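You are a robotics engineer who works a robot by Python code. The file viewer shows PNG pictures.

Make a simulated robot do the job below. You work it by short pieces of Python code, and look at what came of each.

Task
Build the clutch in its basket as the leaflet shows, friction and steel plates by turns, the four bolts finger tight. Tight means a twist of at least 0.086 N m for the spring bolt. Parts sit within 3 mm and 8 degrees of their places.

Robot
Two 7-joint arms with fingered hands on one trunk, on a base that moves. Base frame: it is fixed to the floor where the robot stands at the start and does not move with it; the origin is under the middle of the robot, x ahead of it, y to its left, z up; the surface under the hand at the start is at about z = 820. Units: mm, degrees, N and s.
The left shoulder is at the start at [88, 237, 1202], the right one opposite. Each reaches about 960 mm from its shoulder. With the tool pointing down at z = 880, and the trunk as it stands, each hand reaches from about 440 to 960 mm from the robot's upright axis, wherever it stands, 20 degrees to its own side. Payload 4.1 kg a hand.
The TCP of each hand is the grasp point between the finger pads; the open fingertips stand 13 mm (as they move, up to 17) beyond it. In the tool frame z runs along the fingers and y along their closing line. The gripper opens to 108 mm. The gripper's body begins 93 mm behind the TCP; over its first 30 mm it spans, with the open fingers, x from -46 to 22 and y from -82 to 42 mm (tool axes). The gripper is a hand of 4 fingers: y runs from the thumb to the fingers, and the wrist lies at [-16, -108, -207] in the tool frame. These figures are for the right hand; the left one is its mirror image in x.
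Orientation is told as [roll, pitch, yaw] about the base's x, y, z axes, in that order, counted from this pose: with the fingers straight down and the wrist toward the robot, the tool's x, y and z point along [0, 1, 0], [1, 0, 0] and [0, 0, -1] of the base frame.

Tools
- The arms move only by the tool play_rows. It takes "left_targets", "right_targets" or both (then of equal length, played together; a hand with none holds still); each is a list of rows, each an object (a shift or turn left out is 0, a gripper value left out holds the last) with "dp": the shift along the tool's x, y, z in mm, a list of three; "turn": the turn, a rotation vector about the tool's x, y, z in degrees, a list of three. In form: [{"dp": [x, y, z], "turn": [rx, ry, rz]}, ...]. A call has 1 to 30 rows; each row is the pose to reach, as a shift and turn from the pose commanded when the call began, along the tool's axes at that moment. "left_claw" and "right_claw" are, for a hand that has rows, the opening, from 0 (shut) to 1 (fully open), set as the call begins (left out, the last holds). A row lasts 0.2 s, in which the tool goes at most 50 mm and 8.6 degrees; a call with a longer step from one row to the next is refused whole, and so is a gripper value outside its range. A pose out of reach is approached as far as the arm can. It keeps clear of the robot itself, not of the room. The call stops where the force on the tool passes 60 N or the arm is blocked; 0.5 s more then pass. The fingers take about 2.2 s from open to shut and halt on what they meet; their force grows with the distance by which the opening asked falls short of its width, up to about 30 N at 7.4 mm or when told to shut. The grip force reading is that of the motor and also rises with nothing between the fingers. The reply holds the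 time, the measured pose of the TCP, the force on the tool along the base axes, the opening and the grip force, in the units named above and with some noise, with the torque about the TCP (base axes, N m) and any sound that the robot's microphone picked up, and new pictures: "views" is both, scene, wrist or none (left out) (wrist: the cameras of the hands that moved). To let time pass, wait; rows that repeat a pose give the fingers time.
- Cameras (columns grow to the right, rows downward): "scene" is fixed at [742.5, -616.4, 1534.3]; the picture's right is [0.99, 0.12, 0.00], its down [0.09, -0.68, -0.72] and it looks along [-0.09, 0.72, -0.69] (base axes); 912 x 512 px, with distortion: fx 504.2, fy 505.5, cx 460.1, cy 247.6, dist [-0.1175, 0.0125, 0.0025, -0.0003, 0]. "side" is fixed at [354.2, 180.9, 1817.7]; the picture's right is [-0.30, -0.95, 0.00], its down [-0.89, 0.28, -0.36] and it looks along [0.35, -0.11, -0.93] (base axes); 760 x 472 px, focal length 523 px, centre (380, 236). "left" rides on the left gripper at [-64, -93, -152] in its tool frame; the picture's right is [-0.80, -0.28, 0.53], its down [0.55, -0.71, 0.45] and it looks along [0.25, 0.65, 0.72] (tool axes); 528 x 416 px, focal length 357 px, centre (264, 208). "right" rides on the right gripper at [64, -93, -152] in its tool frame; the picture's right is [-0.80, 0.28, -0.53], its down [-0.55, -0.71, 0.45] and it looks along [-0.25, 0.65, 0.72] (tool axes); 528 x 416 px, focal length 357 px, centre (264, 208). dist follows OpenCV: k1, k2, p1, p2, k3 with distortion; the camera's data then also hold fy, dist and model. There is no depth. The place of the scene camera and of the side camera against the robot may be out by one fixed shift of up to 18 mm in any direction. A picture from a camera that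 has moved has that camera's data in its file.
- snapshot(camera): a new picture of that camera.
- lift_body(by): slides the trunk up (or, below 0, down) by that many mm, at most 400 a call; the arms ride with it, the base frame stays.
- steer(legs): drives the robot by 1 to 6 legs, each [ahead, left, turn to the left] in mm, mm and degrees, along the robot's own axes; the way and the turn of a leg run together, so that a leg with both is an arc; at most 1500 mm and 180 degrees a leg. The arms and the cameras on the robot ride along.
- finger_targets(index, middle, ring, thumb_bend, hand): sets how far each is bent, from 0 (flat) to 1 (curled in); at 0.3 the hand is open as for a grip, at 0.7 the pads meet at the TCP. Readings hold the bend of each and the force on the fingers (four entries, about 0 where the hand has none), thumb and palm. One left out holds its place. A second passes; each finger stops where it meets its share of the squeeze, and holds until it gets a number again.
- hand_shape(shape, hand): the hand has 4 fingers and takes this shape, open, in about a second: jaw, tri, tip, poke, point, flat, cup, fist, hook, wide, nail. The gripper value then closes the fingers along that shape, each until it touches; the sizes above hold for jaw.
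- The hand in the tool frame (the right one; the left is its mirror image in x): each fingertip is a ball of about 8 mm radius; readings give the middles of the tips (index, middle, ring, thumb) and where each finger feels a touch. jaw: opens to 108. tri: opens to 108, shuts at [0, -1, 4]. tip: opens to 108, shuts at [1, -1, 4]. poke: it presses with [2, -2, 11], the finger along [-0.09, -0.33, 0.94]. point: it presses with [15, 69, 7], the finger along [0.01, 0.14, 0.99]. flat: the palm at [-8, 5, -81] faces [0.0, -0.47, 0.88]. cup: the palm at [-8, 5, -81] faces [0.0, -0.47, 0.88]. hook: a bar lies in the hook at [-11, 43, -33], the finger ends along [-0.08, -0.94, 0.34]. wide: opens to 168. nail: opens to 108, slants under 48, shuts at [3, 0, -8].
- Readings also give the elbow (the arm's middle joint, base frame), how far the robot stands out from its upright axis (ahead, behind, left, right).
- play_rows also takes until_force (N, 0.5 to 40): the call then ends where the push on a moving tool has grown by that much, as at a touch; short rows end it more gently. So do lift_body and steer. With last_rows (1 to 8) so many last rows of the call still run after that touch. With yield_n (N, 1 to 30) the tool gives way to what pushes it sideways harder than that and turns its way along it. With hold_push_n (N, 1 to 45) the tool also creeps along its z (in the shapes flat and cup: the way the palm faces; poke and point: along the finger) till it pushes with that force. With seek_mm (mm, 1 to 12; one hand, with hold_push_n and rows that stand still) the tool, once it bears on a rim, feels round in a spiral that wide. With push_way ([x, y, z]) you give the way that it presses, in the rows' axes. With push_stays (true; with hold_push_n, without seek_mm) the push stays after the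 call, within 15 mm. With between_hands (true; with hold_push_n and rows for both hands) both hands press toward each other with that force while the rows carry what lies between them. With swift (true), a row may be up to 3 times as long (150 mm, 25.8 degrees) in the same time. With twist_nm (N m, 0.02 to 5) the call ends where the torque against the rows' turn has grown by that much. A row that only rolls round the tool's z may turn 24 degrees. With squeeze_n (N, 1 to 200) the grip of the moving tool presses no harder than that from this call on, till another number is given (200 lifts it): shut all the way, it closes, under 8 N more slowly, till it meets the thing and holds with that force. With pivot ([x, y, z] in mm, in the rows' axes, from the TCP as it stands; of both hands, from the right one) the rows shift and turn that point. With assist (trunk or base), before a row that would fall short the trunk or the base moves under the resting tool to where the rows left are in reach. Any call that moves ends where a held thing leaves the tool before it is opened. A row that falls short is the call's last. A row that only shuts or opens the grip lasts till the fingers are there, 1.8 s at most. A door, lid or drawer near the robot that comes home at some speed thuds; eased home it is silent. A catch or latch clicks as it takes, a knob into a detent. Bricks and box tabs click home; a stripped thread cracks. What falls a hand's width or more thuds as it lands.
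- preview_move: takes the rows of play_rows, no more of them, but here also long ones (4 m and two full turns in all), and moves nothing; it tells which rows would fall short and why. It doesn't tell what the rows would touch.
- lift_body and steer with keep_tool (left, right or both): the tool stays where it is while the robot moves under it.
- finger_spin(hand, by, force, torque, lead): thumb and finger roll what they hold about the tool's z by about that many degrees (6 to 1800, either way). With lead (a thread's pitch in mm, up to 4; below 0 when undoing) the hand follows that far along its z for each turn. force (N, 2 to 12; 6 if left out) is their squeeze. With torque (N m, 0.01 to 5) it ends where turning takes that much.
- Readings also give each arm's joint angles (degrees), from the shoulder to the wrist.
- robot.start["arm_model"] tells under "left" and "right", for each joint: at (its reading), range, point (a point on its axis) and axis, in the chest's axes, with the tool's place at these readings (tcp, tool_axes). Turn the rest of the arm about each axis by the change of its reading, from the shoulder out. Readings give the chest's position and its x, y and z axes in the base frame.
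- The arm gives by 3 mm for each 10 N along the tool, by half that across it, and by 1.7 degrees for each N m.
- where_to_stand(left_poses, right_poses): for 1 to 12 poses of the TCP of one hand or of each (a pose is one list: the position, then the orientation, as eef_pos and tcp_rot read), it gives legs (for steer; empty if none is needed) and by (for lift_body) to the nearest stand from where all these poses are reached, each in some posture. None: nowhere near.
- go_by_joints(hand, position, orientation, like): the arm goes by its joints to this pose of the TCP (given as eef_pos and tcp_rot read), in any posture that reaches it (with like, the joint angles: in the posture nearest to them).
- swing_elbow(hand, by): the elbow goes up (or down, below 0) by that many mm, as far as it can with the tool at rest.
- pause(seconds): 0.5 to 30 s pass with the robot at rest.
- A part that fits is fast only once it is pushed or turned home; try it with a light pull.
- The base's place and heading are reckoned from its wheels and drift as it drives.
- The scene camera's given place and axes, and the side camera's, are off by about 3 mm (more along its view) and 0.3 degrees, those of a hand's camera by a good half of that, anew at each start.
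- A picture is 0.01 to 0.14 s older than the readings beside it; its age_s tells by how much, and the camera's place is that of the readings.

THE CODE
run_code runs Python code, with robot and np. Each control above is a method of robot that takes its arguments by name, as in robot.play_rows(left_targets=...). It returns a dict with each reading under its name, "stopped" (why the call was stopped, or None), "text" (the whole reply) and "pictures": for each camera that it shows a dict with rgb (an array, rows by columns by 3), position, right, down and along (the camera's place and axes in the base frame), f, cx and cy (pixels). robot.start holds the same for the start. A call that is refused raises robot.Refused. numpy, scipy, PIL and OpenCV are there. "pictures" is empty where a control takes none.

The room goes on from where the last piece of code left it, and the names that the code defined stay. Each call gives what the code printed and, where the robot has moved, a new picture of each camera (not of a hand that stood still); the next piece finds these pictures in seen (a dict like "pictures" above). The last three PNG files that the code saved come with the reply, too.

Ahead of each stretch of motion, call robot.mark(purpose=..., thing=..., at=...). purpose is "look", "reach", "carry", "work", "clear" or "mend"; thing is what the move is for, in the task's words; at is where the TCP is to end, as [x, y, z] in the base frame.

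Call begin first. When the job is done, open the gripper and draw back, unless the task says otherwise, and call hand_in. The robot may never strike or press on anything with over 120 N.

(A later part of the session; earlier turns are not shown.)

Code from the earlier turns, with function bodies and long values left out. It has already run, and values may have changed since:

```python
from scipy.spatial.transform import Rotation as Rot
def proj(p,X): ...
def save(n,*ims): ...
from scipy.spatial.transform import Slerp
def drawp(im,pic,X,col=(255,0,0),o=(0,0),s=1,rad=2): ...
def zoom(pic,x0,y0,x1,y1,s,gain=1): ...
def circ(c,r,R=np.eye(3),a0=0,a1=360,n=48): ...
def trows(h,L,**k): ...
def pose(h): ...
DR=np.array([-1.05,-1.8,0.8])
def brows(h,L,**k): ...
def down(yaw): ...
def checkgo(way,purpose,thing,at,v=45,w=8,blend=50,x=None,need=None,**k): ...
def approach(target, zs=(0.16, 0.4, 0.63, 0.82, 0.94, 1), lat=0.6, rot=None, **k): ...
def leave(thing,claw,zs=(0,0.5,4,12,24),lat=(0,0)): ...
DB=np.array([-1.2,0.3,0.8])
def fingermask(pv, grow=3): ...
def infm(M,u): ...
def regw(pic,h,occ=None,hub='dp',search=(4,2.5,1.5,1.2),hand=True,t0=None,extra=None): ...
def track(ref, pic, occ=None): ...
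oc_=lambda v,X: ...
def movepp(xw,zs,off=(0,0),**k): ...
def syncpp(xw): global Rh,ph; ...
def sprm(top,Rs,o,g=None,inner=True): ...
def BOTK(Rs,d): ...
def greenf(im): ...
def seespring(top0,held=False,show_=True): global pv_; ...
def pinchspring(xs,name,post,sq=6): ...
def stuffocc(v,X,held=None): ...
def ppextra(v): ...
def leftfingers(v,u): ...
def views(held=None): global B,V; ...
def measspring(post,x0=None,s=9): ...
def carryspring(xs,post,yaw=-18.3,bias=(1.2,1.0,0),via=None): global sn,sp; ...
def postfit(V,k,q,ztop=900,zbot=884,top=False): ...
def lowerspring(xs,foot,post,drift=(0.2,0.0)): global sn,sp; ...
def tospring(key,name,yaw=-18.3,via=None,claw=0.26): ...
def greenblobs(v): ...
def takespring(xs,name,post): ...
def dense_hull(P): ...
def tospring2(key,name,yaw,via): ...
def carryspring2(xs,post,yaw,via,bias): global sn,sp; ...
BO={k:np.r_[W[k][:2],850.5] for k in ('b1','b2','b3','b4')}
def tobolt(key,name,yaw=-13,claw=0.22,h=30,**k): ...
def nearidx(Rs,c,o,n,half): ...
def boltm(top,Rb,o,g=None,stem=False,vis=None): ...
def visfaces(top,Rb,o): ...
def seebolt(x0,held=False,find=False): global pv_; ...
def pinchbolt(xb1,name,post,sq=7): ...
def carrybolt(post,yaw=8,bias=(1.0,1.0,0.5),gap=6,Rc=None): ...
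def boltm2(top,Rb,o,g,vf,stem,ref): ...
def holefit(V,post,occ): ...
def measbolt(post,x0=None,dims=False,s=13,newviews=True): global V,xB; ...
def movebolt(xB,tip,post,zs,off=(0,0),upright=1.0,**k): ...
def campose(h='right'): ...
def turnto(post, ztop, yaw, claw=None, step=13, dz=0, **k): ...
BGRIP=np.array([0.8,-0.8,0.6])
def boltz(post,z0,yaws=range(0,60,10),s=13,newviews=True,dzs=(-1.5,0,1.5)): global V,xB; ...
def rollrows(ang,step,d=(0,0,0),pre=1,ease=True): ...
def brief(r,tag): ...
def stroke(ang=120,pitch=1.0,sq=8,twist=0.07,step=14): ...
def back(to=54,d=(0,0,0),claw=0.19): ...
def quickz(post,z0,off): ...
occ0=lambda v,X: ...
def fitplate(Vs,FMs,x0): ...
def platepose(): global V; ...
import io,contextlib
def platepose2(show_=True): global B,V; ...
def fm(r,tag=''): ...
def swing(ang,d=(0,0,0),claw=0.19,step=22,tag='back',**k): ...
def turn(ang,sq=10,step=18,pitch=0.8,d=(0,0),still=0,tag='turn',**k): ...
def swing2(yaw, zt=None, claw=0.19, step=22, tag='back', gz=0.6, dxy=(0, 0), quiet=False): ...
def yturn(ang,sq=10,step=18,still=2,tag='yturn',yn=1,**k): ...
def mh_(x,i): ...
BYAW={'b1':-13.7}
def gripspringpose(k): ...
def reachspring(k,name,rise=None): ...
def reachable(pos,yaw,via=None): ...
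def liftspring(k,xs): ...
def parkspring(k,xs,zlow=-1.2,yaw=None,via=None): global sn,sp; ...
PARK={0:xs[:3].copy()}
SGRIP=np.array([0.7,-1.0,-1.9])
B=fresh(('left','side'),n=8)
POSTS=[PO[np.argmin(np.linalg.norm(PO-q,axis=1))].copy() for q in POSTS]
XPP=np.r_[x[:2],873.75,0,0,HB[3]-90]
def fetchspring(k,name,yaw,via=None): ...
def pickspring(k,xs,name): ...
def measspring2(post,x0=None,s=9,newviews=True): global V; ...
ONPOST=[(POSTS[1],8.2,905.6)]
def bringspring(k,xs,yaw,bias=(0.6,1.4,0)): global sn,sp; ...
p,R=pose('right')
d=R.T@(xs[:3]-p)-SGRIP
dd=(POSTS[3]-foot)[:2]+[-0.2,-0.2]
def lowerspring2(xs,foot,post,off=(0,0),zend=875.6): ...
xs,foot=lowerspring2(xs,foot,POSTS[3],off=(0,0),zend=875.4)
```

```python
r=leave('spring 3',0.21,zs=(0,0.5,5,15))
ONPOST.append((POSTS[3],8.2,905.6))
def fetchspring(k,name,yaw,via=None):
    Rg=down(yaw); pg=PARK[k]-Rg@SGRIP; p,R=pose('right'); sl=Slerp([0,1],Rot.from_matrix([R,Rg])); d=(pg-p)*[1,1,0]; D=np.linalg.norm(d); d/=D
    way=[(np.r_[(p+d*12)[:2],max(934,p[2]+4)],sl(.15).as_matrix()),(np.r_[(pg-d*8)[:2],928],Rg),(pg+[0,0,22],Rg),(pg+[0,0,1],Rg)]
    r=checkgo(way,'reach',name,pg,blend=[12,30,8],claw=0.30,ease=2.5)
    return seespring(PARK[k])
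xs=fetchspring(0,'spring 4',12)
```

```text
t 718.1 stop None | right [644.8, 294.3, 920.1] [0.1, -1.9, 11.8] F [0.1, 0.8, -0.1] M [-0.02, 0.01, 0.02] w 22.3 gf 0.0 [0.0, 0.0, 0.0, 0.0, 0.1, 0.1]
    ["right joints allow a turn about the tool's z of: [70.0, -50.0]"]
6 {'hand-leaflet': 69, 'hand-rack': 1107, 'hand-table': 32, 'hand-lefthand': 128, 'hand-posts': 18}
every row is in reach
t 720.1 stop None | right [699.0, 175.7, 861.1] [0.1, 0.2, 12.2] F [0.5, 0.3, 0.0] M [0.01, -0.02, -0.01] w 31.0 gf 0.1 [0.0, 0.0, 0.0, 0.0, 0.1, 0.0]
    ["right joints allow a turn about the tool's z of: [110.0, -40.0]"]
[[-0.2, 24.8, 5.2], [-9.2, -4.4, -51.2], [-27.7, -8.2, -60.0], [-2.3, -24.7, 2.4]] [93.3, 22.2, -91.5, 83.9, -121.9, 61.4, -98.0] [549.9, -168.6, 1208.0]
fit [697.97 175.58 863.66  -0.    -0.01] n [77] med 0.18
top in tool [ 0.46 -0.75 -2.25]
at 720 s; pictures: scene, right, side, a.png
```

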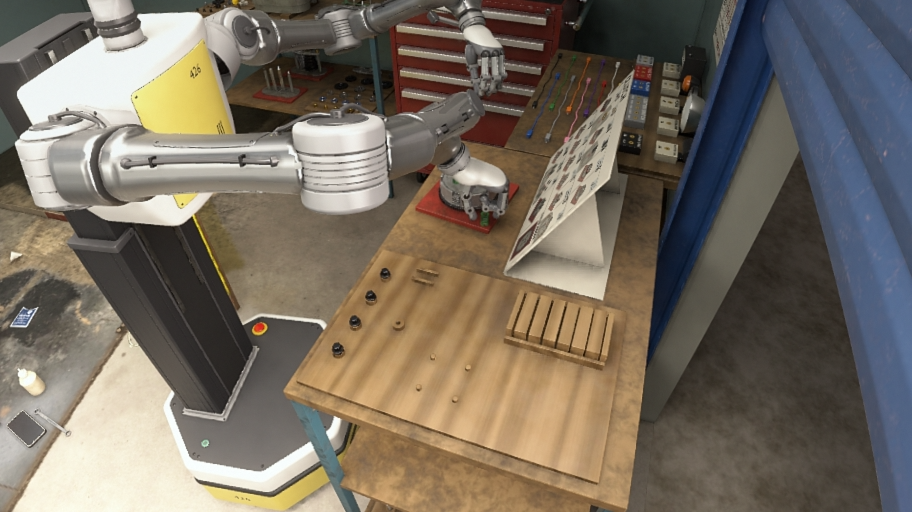

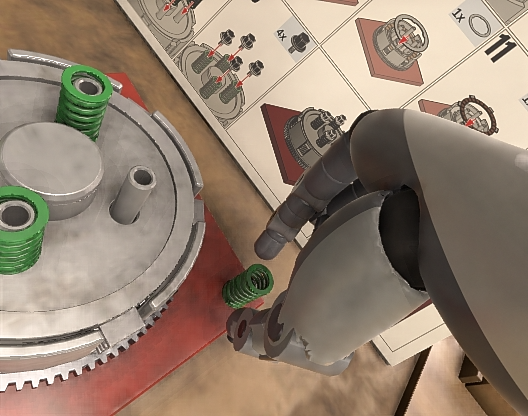

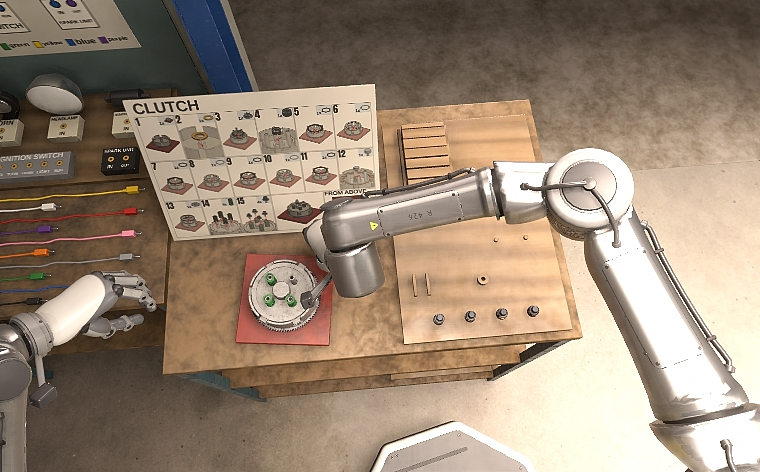

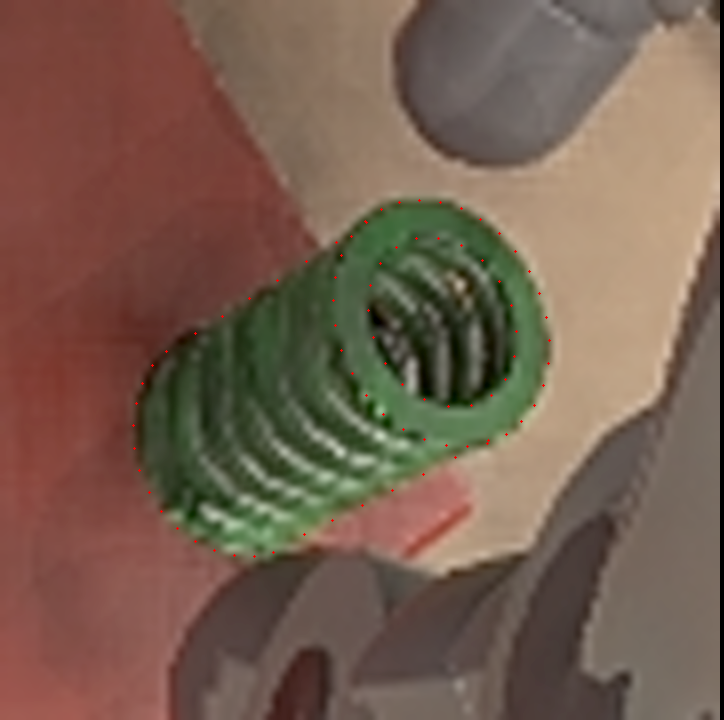

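```python
xs=pickspring(0,xs,'spring 4')
assert abs(xs[3])<5 and abs(xs[4])<5
xs,foot=bringspring(0,xs,12,bias=(0.6,1.2,0))
```

```text
d [-0.24  0.25 -0.15]
t 721.8 stop None | right [699.2, 175.8, 861.4] [0.1, 0.2, 12.2] F [0.0, 0.3, 0.3] M [0.0, 0.01, 0.01] w 14.1 gf 5.9 [4.9, 0.0, 0.1, 0.0, 4.9, 0.0]
    ["right joints allow a turn about the tool's z of: [110.0, -40.0]"]
[[0.9, 13.1, 4.0], [-8.1, -3.3, -59.6], [-27.6, -7.0, -67.6], [-0.5, -16.1, 3.7]]
t 723.3 stop None | right [699.3, 176.8, 911.4] [0.1, 0.1, 12.2] F [-0.1, 0.1, -0.9] M [0.0, 0.01, -0.01] w 14.1 gf 6.0 [5.0, 0.0, 0.0, 0.0, 5.0, 0.1]
    ["right joints allow a turn about the tool's z of: [120.0, -40.0]"]
fit [697.44 176.44 913.01  -0.62   0.45] n [45] med 0.1
top in tool [ 0.74 -2.34 -1.83]
4 {'hand-leaflet': 105, 'hand-rack': 1156, 'hand-table': 95, 'hand-lefthand': 171, 'hand-posts': 22}
every row is in reach
t 724.5 stop None | right [669.2, 243.7, 937.3] [0.5, -0.6, 12.0] F [0.2, 0.6, 0.0] M [0.0, 0.03, 0.03] w 14.0 gf 5.4 [5.0, 0.0, 0.0, 0.0, 5.1, 0.0]
    ["right joints allow a turn about the tool's z of: [100.0, -50.0]"]
[[0.9, 13.1, 4.0], [-9.0, -1.9, -62.9], [-26.5, -4.8, -70.9], [-0.5, -16.1, 3.7]] [101.2, 16.6, -87.0, 81.6, -115.7, 67.8, -97.1] [543.6, -112.9, 1251.2]
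reg [[-1.8, -2.8, -0.7], [-0.9, -2.1, -0.8]] [252, 251]
fit [668.31 244.25 936.93   0.04  -0.28] n [31, 53] med 0.2
from tool [ -1.35  -0.21 937.64] top [ -0.37   0.17 936.93] foot [ -0.23   0.19 908.63]
at 725 s; pictures: scene, right, side, a.png
```

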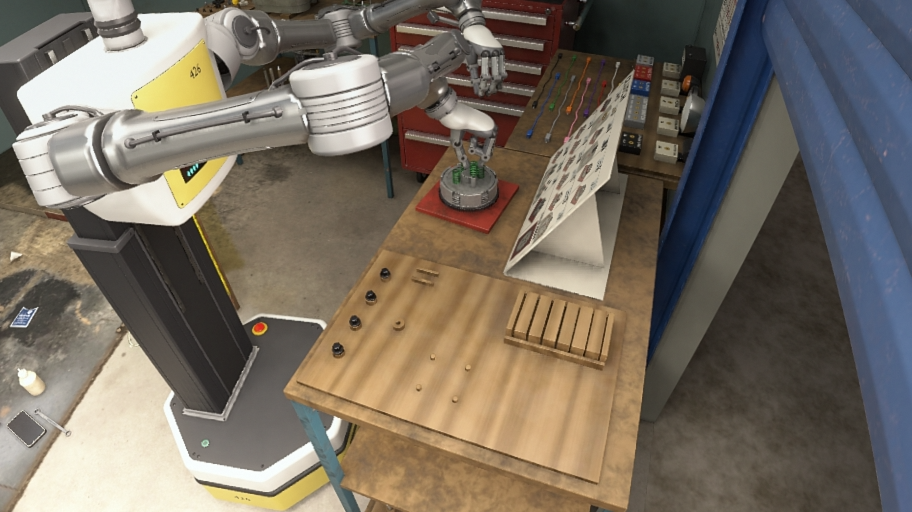

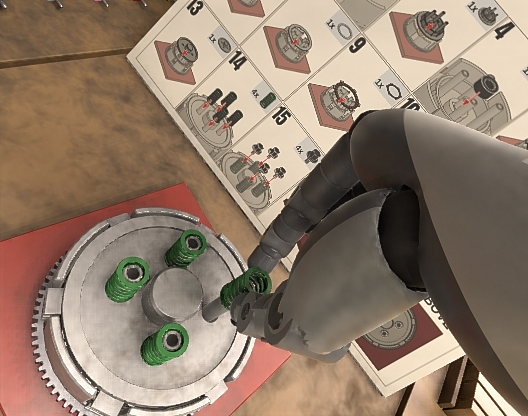

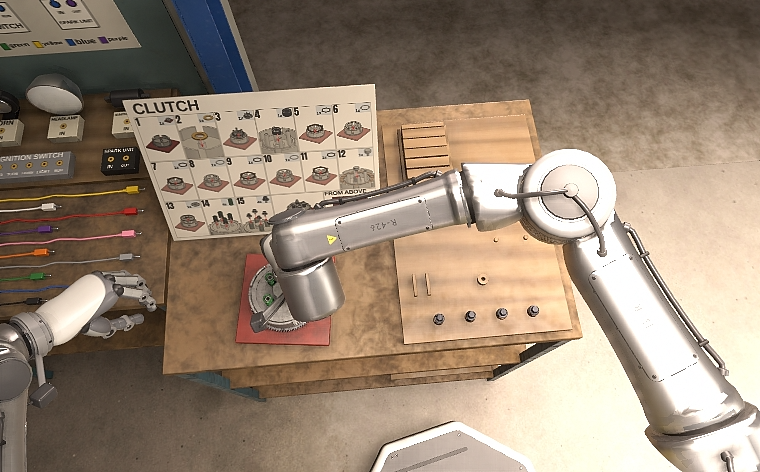

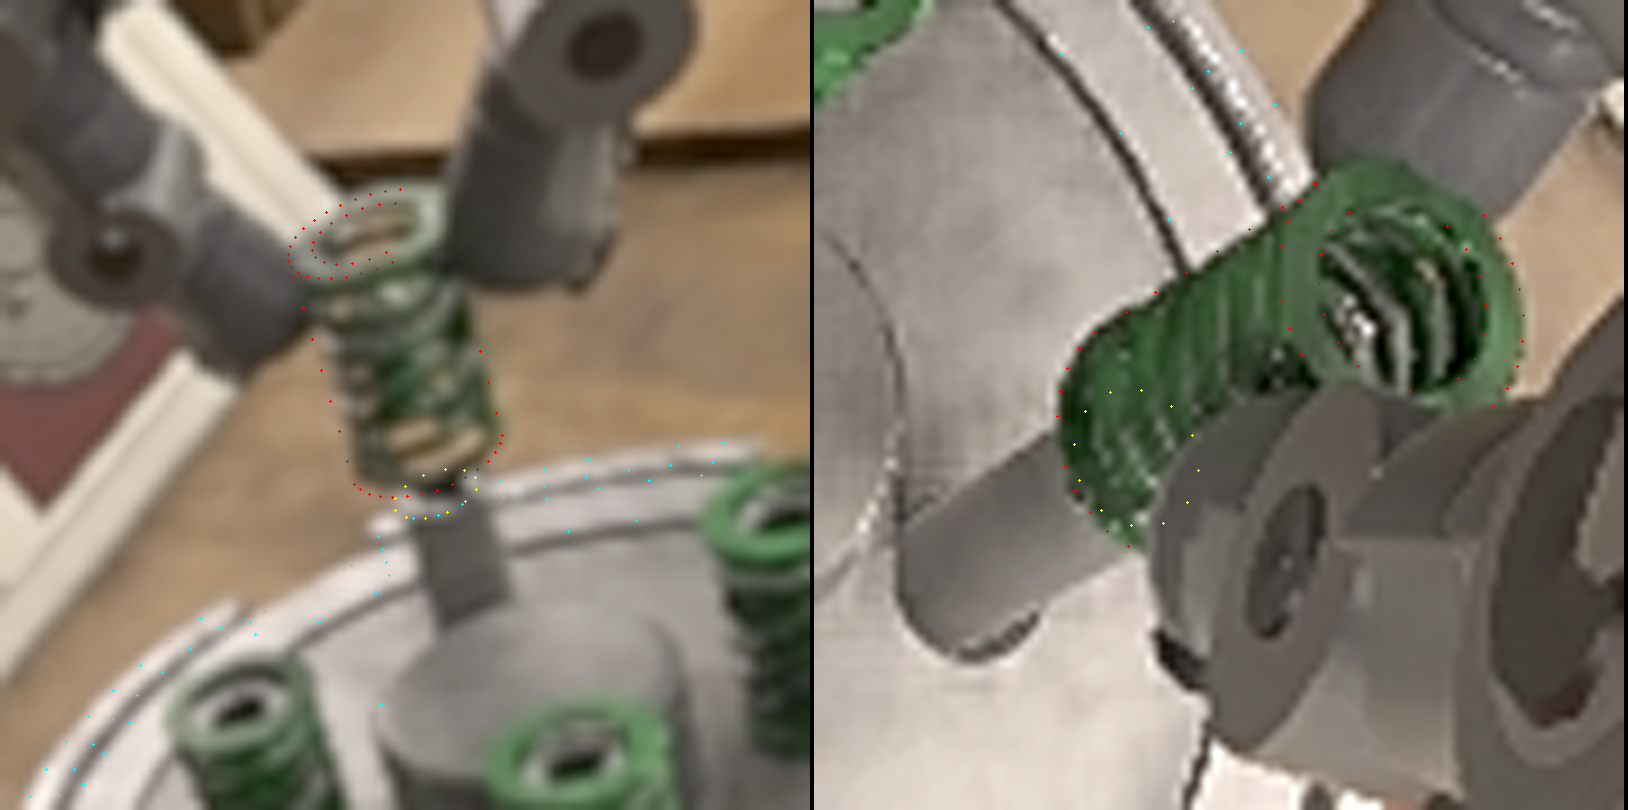

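```python
xs,foot=lowerspring2(xs,foot,POSTS[0],off=(-0.4,0),zend=875.4)
```

```text
t 727.6 stop stopped in row 11 (right hand): the force on the tool changed by as much as was asked; the commanded pose now lies on the row's line, as far along as the tool got | right [669.5, 244.3, 906.1] [0.6, -0.6, 12.1] F [-0.1, -0.7, 1.1] M [0.03, -0.01, 0.01] w 14.0 gf 6.6 [5.0, 0.1, 0.1, 0.0, 5.3, 0.0]
    ["right joints allow a turn about the tool's z of: [90.0, -50.0]", "stopped in row 11 (right hand): the force on the tool changed by as much as was asked; the commanded pose now lies on the row's line, as far along as the tool got"]
moved [  0.24  -0.59 -31.66]
reg [[-1.9, -2.7, -0.4], [-0.5, -1.1, -0.7]] [220, 234]
fit [670.67 243.16 903.19  -0.3    2.42] n [28, 52] med 0.38
from tool [ -0.76   0.24 906.1 ] top [  1.99  -0.92 903.19] foot [  0.79  -1.07 874.92]
at 728 s; pictures: scene, right, side, a.png
```

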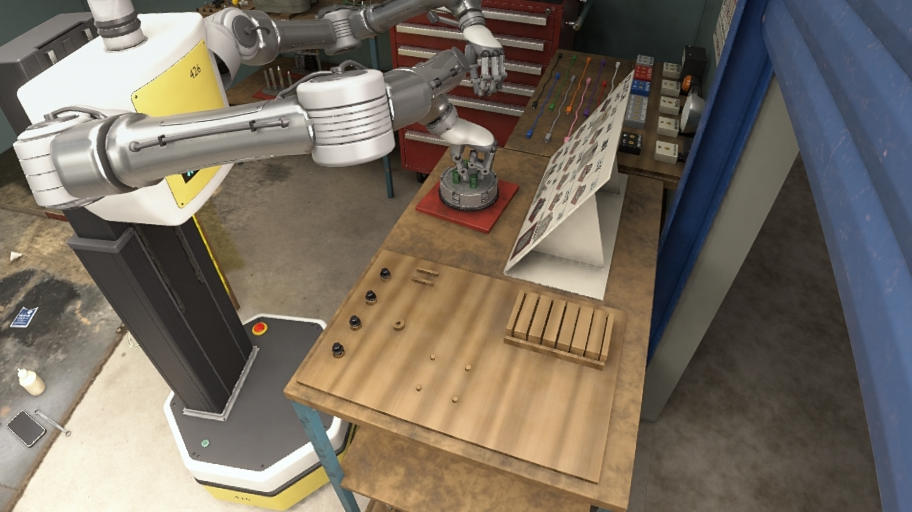

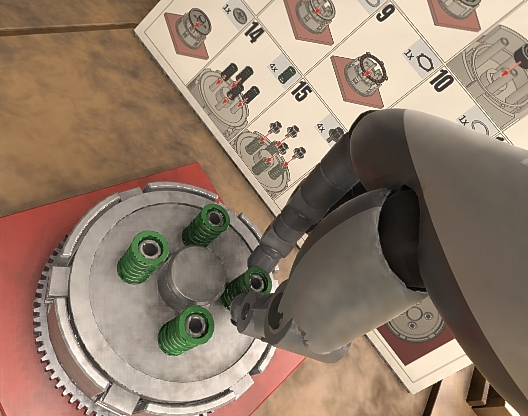

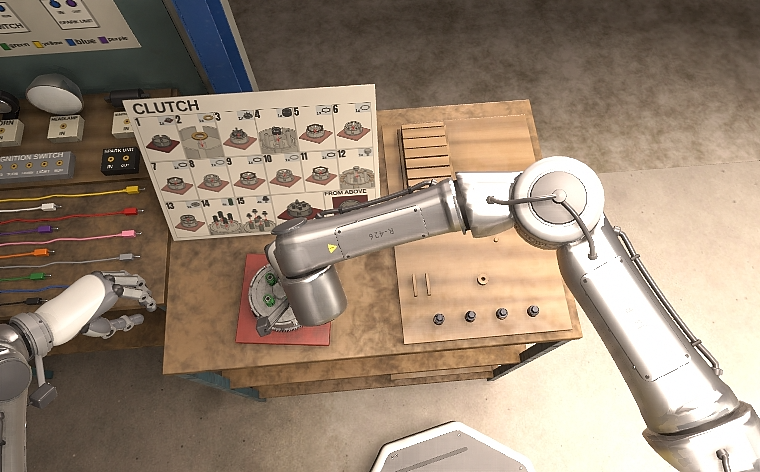

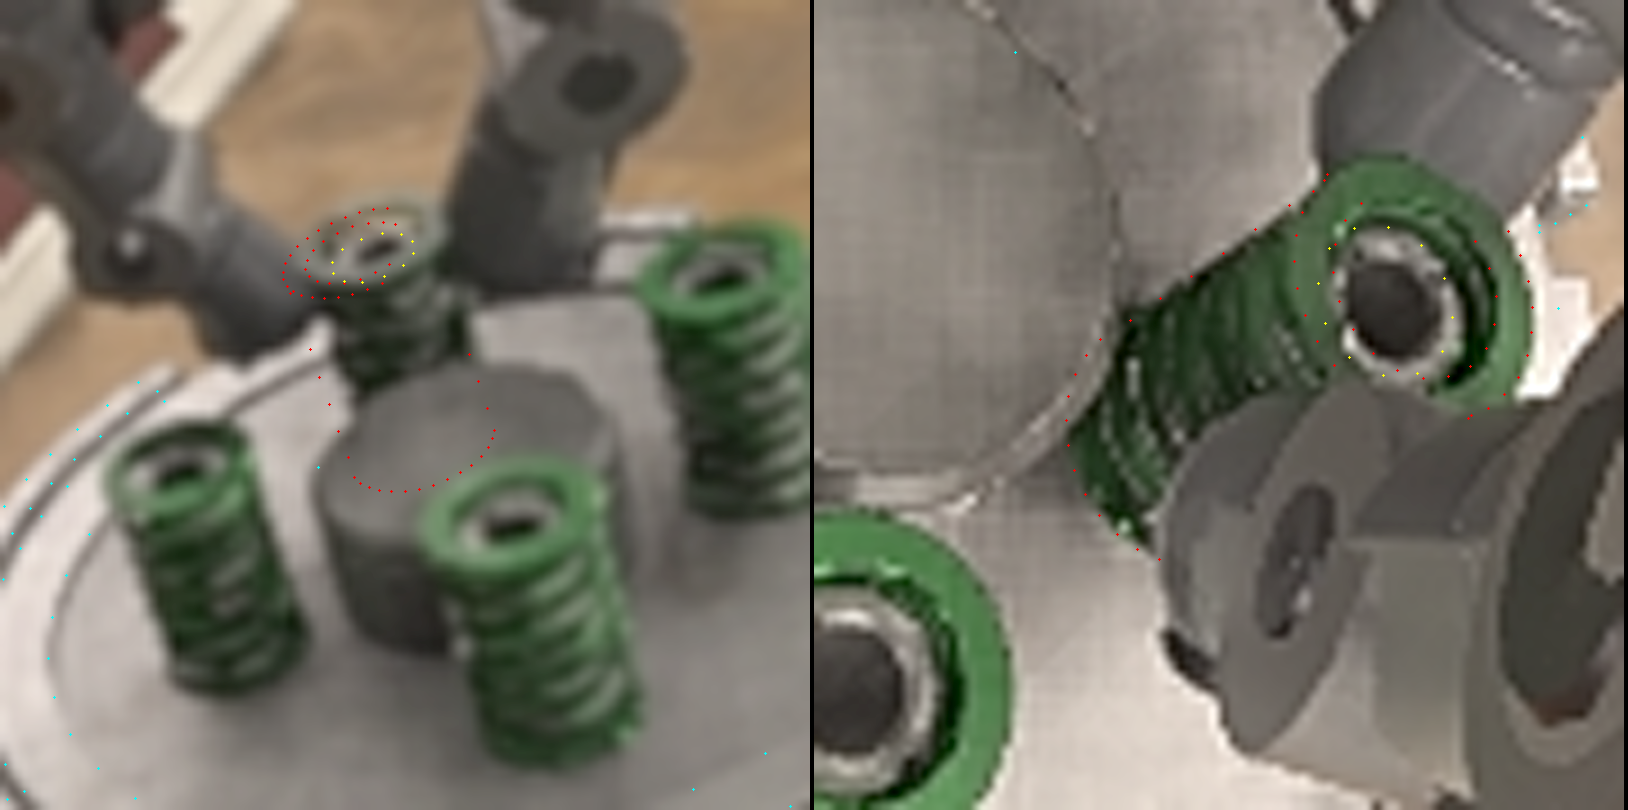

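```python
r=leave('spring 4',0.23,zs=(0,0.5,5,15))
ONPOST=[(POSTS[k],8.2,905.6) for k in range(4)]
V=views(); FM=fingermask(B['right'],0); HOLE={}
for k in range(4):
    o=holefit(V,POSTS[k],lambda i,X,u:infm(FM,u) if i==1 else np.zeros(len(u),bool)); HOLE[k]=o; print(k,o.round(2).tolist())
ims=[]
for v,s in zip(V,(8,4.5)):
    u=proj(v,np.vstack([circ(q,9)[0] for q in POSTS])); lo=(u.min(0)-6).astype(int); hi=(u.max(0)+6).astype(int); im=zoom(v,lo[0],lo[1],hi[0],hi[1],s,1.2)
    for q in POSTS: drawp(im,v,circ(q,2.75,n=12)[0],(255,255,0),lo,s,1)
    ims.append(im)
save('a.png',*ims)
with contextlib.redirect_stdout(io.StringIO()): xp,mm=fitplate(V,[None,FM],XPP)
print(xp)
```

```text
t 729.6 stop None | right [670.0, 243.7, 919.6] [0.5, -0.7, 12.0] F [-0.3, 0.1, 0.5] M [-0.03, 0.02, 0.02] w 24.9 gf 0.1 [0.1, 0.1, 0.0, 0.1, 0.0, 0.0]
    ["right joints allow a turn about the tool's z of: [100.0, -50.0]"]
reg [[-1.8, -3.0, -0.7], [0.2, -0.8, -0.3]] [238, 242]
0 [[-0.39, -0.29], [0.06, -0.37]]
1 [[-0.52, 0.65], [0.07, 0.29]]
2 [[-0.55, -0.11], [0.05, 0.03]]
3 [[-0.1, 0.69], [0.65, -0.03]]
[655.8240296  268.81394445 873.71736655   0.17268999  -0.30711708]
at 730 s; pictures: scene, right, side, a.png
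```

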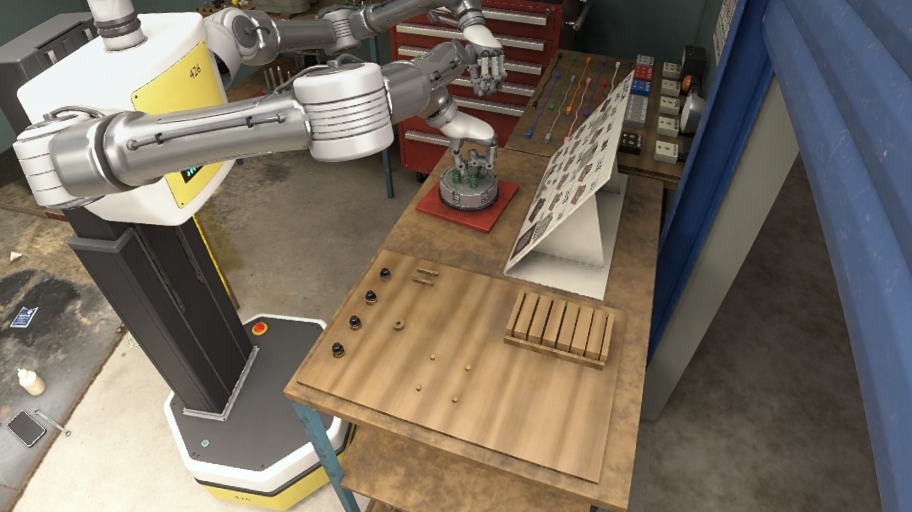

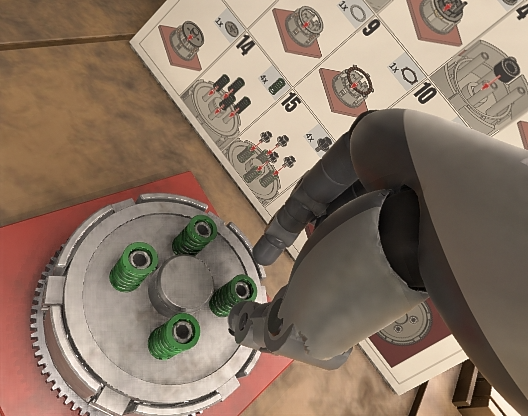

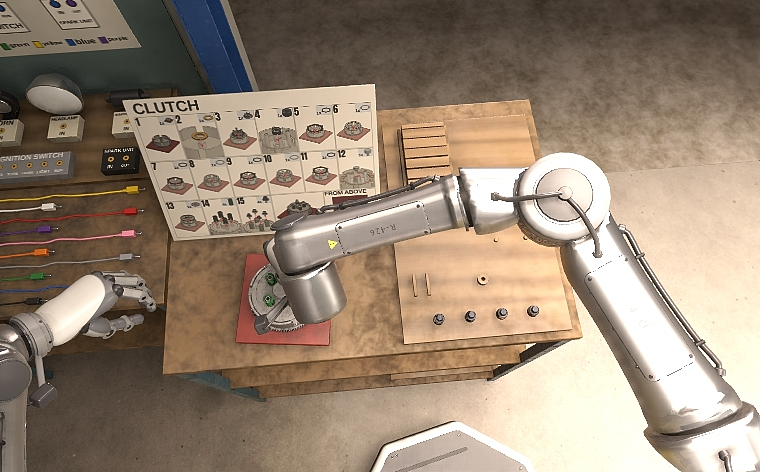

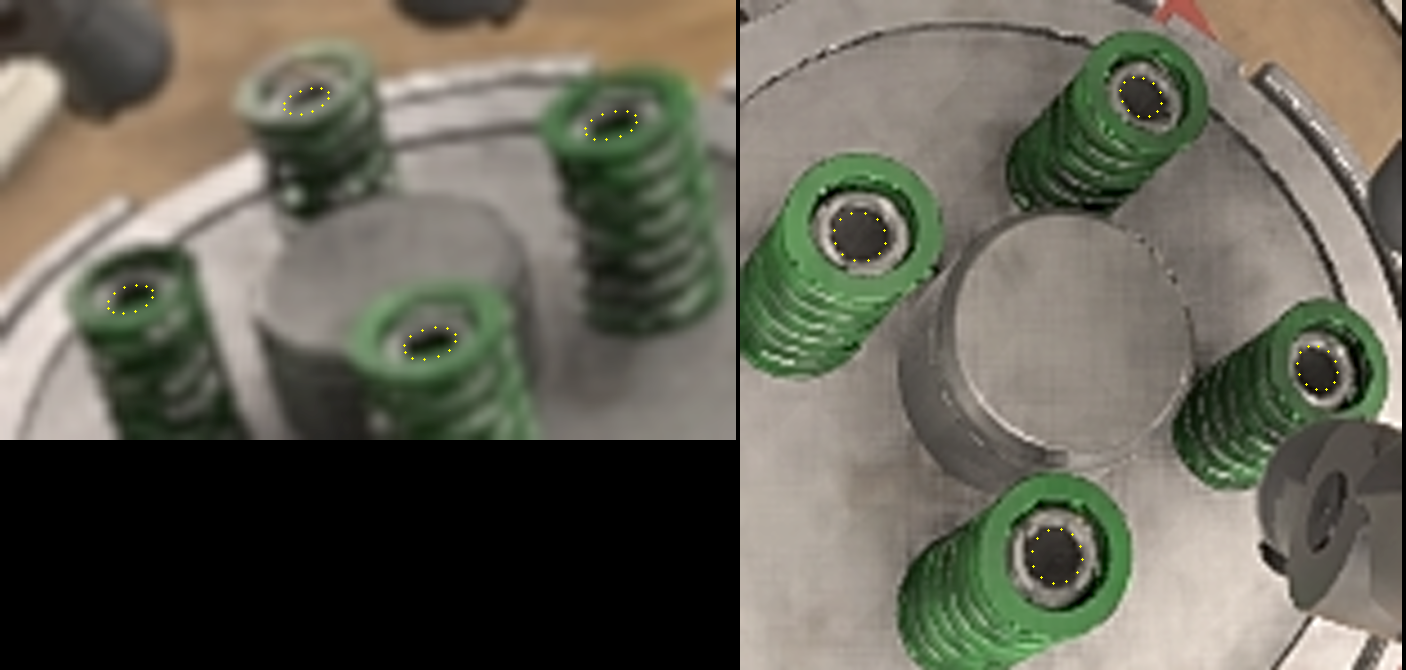

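```python
for k in range(4): POSTS[k][:2]+=HOLE[k].mean(0)*0.7
ONPOST=[(POSTS[k],8.2,905.6) for k in range(4)]
def reachbolt(key,name,yaw=-13,h=10):
    Rg=down(yaw); pg=np.r_[BO[key][:2]+DB[:2],852.8]-Rg@BGRIP; hov=pg+[0,0,h]; p,R=pose('right'); d=(hov-p)*[1,1,0]; d/=np.linalg.norm(d); sl=Slerp([0,1],Rot.from_matrix([R,Rg]))
    zt=max(p[2]+10,944)
    way=[(np.r_[(p+d*8)[:2],zt],sl(.04).as_matrix()),(np.r_[(p+d*90)[:2],zt],sl(.35).as_matrix()),(hov-d*20+[0,0,28],Rg),(hov,Rg)]
    r=checkgo(way,'reach',name,pg,blend=[10,50,22],claw=0.24,ease=2.5)
    return seebolt([*(BO[key][:2]+DB[:2]),852.8,0,0,BYAW.get(key,-11)],find=True)
xb=reachbolt('b1','spring bolt 1')
```

```text
9 {'hand-leaflet': 146, 'hand-rack': 996, 'hand-table': -6, 'hand-lefthand': 176, 'hand-posts': 22}
every row is in reach
t 732.0 stop None | right [529.6, 5.6, 864.2] [0.2, 0.3, -13.0] F [0.2, 0.0, 0.2] M [0.02, 0.01, -0.01] w 26.3 gf 0.2 [0.0, 0.0, 0.0, 0.1, 0.0, 0.1]
    ["right joints allow a turn about the tool's z of: [270.0, -180.0]"]
[[1.2, 20.9, 4.1], [-10.0, -3.6, -50.9], [-26.4, -7.8, -59.8], [-0.6, -22.0, 2.8]] [94.4, 35.7, -97.0, 127.4, -126.4, 89.1, -50.1] [542.0, -251.4, 1237.2]
bolt [528.21   5.12 852.8    0.     0.    -2.34] score 35.3 top in tool [-0.3  -1.04 11.29]
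at 732 s; pictures: scene, right, side, a.png
```

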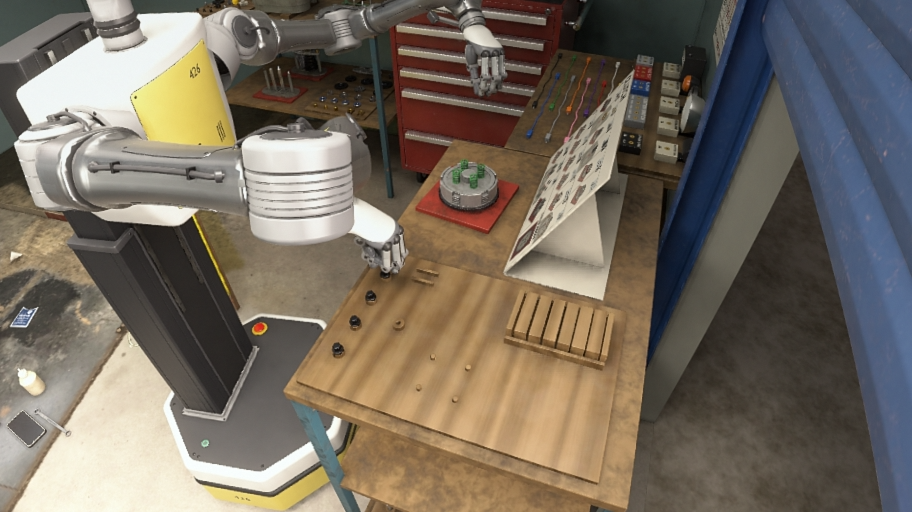

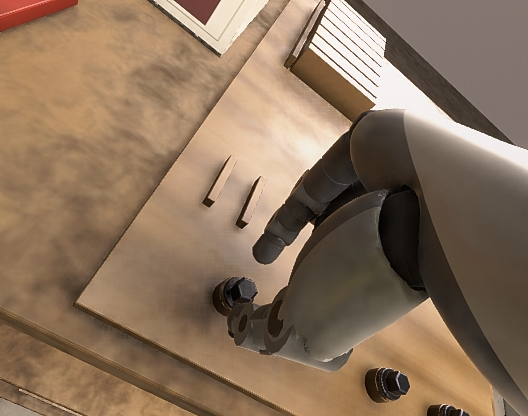

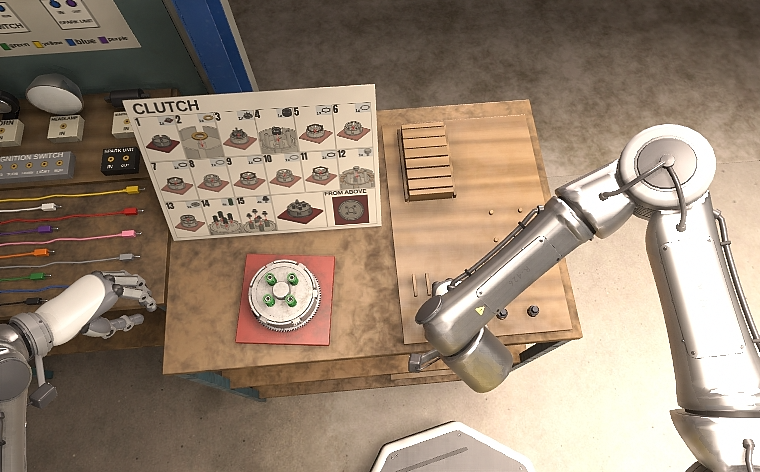

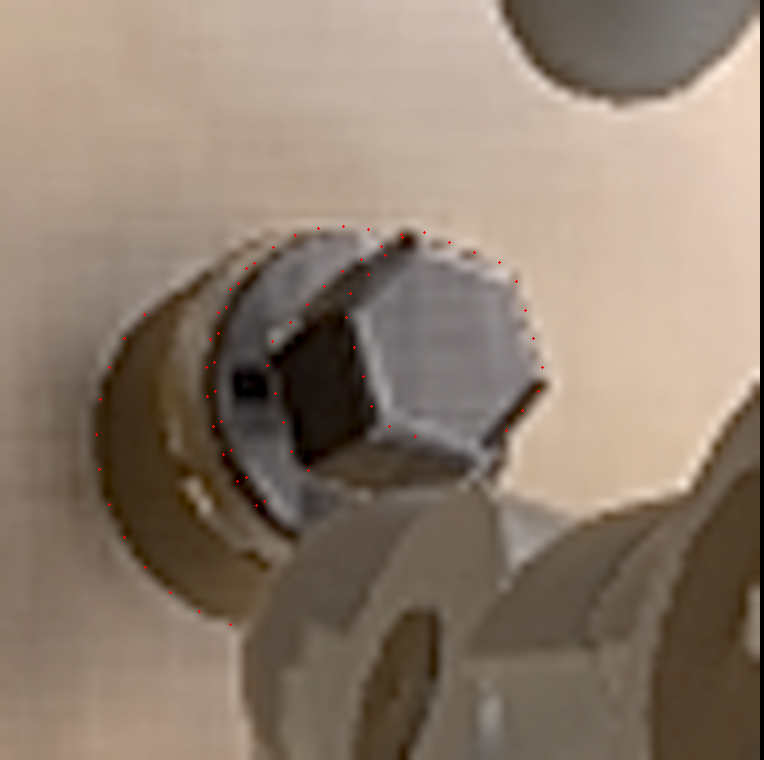

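```python
BGRIP=np.array([0.9,-1.0,0.3])
def takebolt(xb,name,post,yaw=None):
    Rg=down(xb[5]-0.5 if yaw is None else yaw); r=approach(xb[:3]-Rg@BGRIP,zs=(.3,.65,.9,1),rot=Rg)
    xb=seebolt(xb); p,R=pose('right'); assert np.abs(R.T@(xb[:3]-p)-BGRIP).max()<3.2
    return pinchbolt(xb,name,post,sq=7)
xb=takebolt(xb,'spring bolt 1',POSTS[1])
```

```text
t 733.1 stop None | right [529.3, 1.9, 854.1] [-0.5, 0.0, -2.6] F [0.0, -1.0, 0.6] M [0.0, -0.03, 0.02] w 26.3 gf 0.0 [0.0, 0.0, 0.0, 0.0, 0.0, 0.0]
    ["right joints allow a turn about the tool's z of: [280.0, -170.0]"]
bolt [527.03   3.98 852.8    0.     0.    -1.21] score 32.4 top in tool [ 2.4  -2.18  0.45]
d [ 1.5  -1.18  0.35]
t 734.3 stop None | right [529.4, 5.0, 852.7] [-0.5, 0.0, -2.8] F [0.3, -0.5, 0.4] M [0.01, -0.04, 0.0] w 7.3 gf 6.5 [4.0, 0.1, 0.0, 0.1, 3.6, 0.0]
    ["right joints allow a turn about the tool's z of: [280.0, -170.0]"]
[[1.4, 11.0, 4.0], [-9.8, -4.1, -51.9], [-26.8, -7.8, -61.5], [0.3, -14.2, 1.9]]
top z in tool -0.3600756972029373
t 735.7 stop None | right [528.3, 4.7, 887.1] [-0.5, 0.0, -2.8] F [-0.1, -0.6, -0.9] M [0.03, -0.01, 0.02] w 6.6 gf 7.1 [7.5, 0.0, 0.0, 0.0, 7.4, 0.0]
    ["right joints allow a turn about the tool's z of: [280.0, -170.0]"]
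[[1.1, 10.7, 4.4], [-9.0, -3.9, -62.9], [-28.7, -3.1, -70.8], [-0.4, -13.2, 3.0]]
bolt [527.72   5.38 886.82  -1.11   6.39  -0.25] score 29.7 top in tool [ 1.22 -0.49 -0.36]
at 736 s; pictures: scene, right, side, a.png
```

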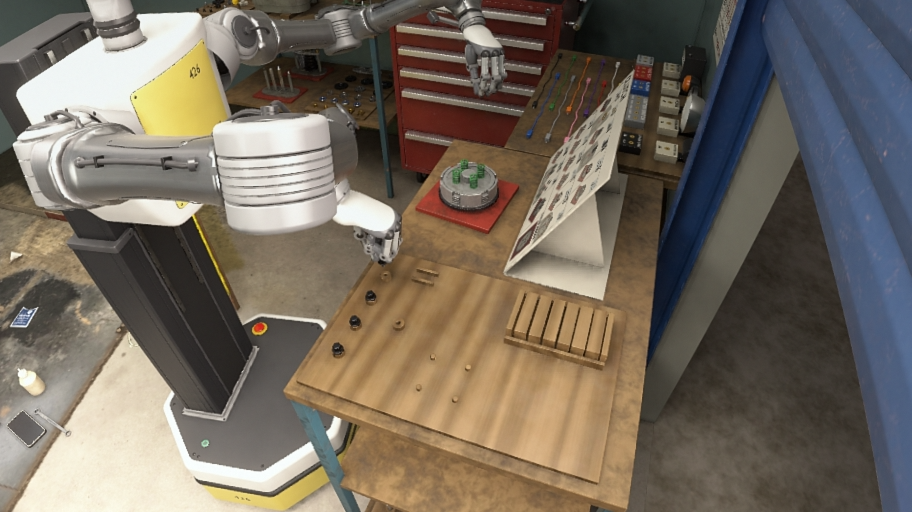

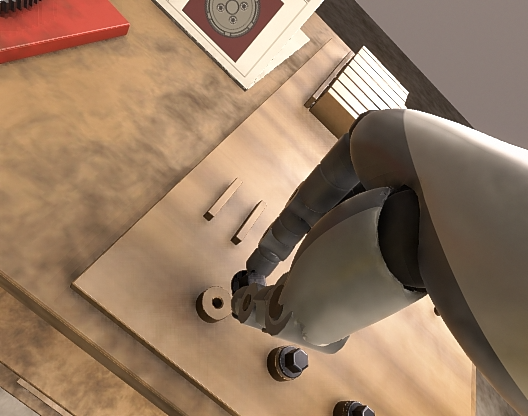

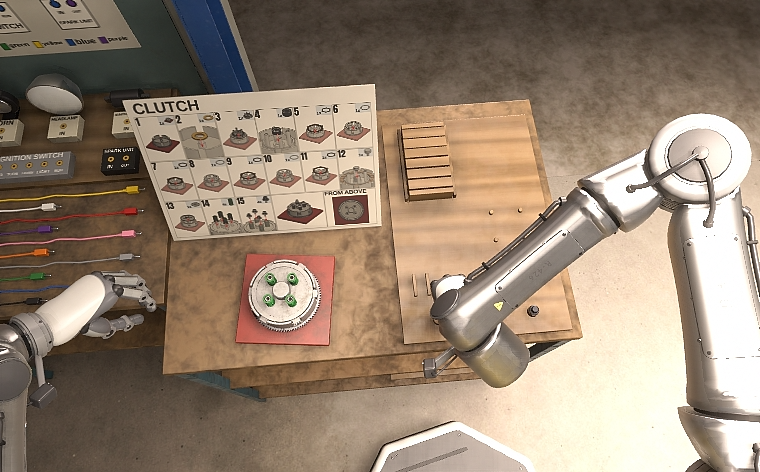

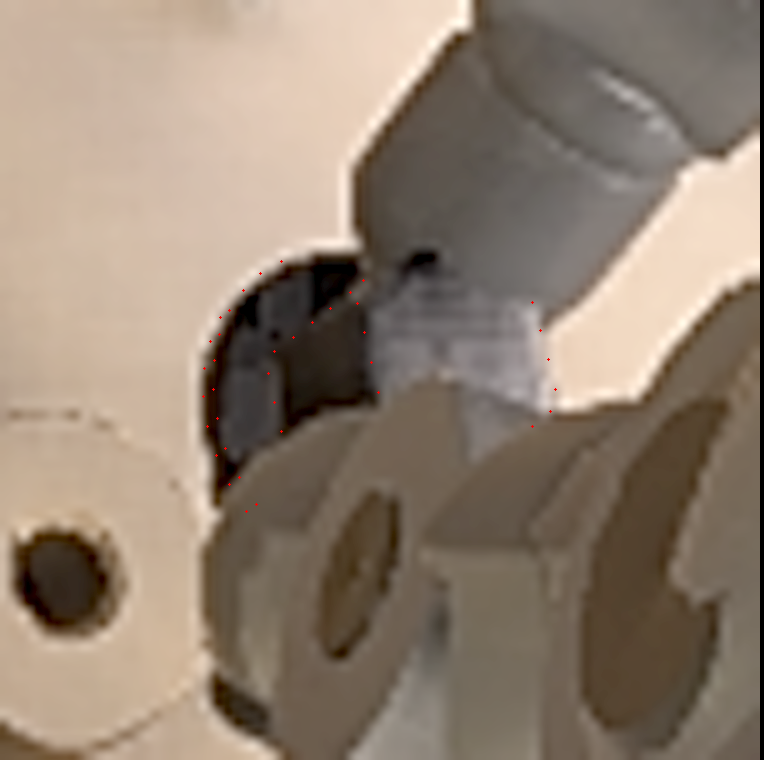

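```python
def carrybolt2(post,yaw=52,bias=(0.6,1.0,0.5),gap=5):
    p,R=pose('right'); Rg=down(yaw); hov=post*[1,1,0]+DR+bias+[0,0,905.6+gap+22.8]-Rg@BGRIP; d=(hov-p)*[1,1,0]; d/=np.linalg.norm(d); sl=Slerp([0,1],Rot.from_matrix([R,Rg]))
    way=[(np.r_[(p+d*45)[:2],hov[2]+18],sl(.25).as_matrix()),(hov-d*8+[0,0,19],sl(.97).as_matrix()),(hov,Rg)]
    return checkgo(way,None,'',hov,v=45,blend=[40,14],hold=1)
r=carrybolt2(POSTS[1],yaw=50)
xB,tip=measbolt(POSTS[1])
```

```text
10 {'hand-leaflet': 180, 'hand-rack': 1029, 'hand-table': 31, 'hand-lefthand': 137, 'hand-posts': 21}
every row is in reach
t 738.4 stop None | right [631.1, 256.7, 935.6] [0.1, -0.2, 49.8] F [0.3, 0.4, -0.3] M [-0.01, -0.01, 0.01] w 7.7 gf 7.0 [7.2, 0.0, 0.0, 0.0, 7.1, 0.1]
    ["right joints allow a turn about the tool's z of: [140.0, -10.0]"]
[[1.1, 10.7, 4.4], [-9.2, -1.3, -63.2], [-28.7, -3.1, -70.8], [-0.4, -13.2, 3.0]] [100.6, 22.2, -90.5, 85.7, -103.0, 44.0, -135.2] [544.5, -152.4, 1255.9]
reg [[-1.9, -2.6, -0.4], [-1.8, -0.9, -0.3]] [236, 211]
x [629.7  257.13 933.94  -2.97   1.36  56.62] score 59.5
top [ -0.96   0.63 933.94] tip [ -1.51  -0.56 911.08] top in tool [ 0.7  -1.06  0.28]
hole [[-0.56, 0.14], [-0.46, -0.01]]
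at 738 s; pictures: scene, right, side, a.png
```

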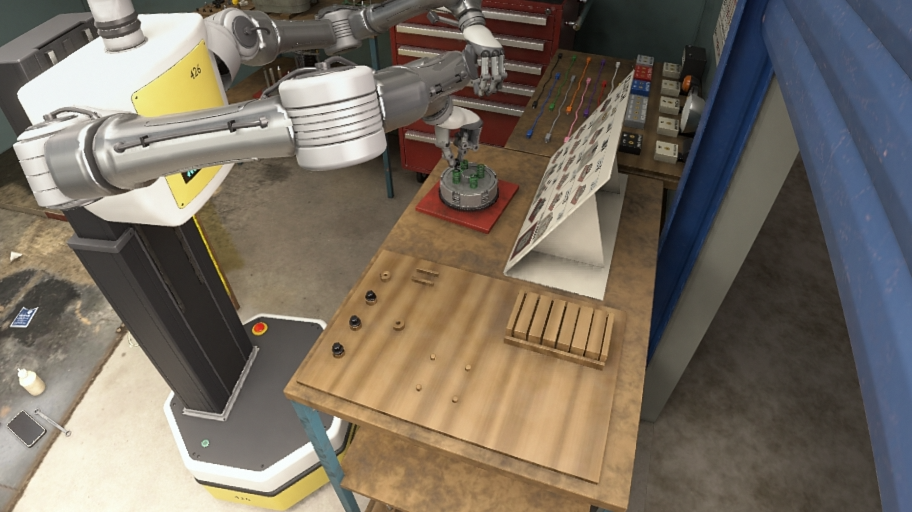

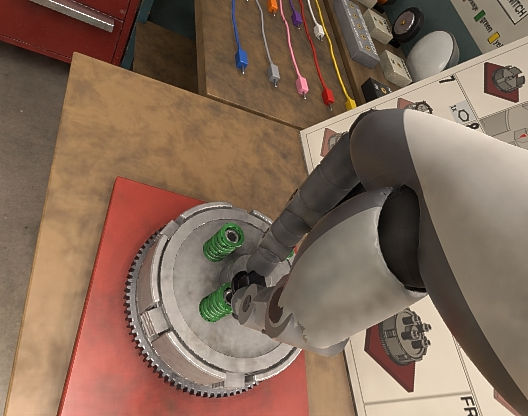

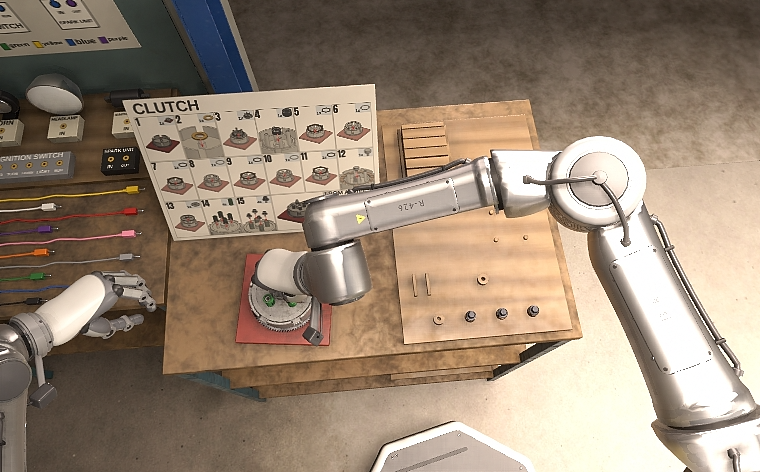

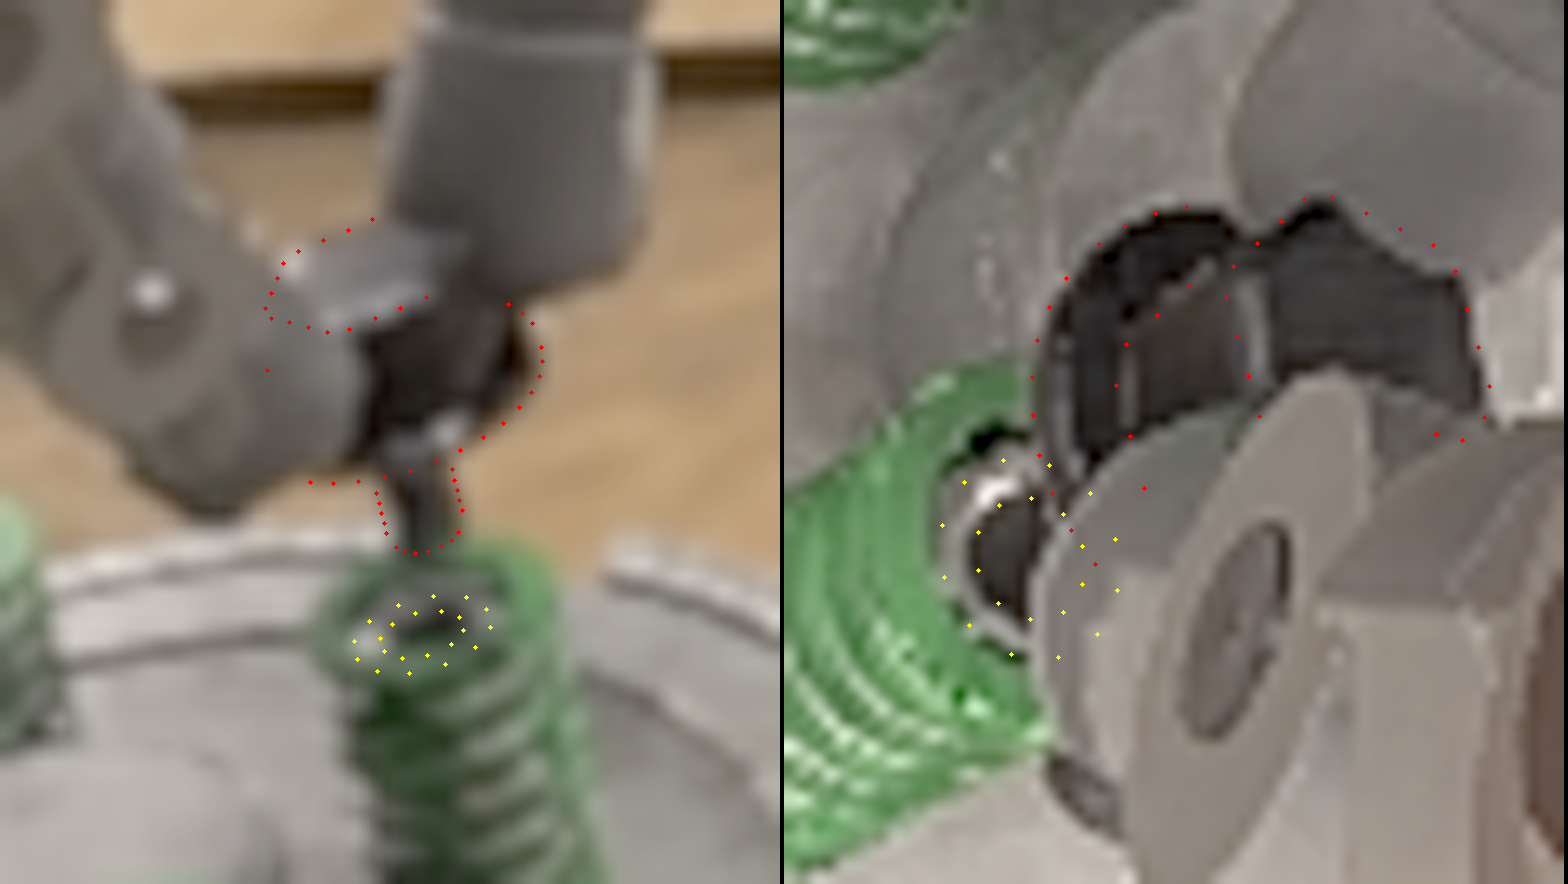

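```python
HOFF=np.array([-0.45,0.05])
x0=movebolt(xB,tip,POSTS[1],(909,906.5,904.6),off=HOFF,upright=0.3,until_force=2.0)
xB,tip=measbolt(POSTS[1],x0)
```

```text
t 739.2 stop None | right [631.5, 256.8, 928.4] [0.3, -1.2, 50.1] F [-0.3, -0.1, -0.8] M [0.02, 0.0, -0.01] w 7.7 gf 7.5 [7.0, 0.0, 0.0, 0.0, 7.1, 0.0]
    ["right joints allow a turn about the tool's z of: [140.0, -10.0]"]
moved [ 0.31 -0.15 -6.76]
reg [[-1.9, -2.6, -0.4], [-1.9, -0.5, -0.6]] [227, 195]
x [630.36 256.82 927.17   0.6    0.72  69.07] score 56.0
top [ -0.3    0.32 927.17] tip [ -0.59   0.56 904.27] top in tool [ 0.02 -1.21  0.05]
at 739 s; pictures: scene, right, side, a.png
```

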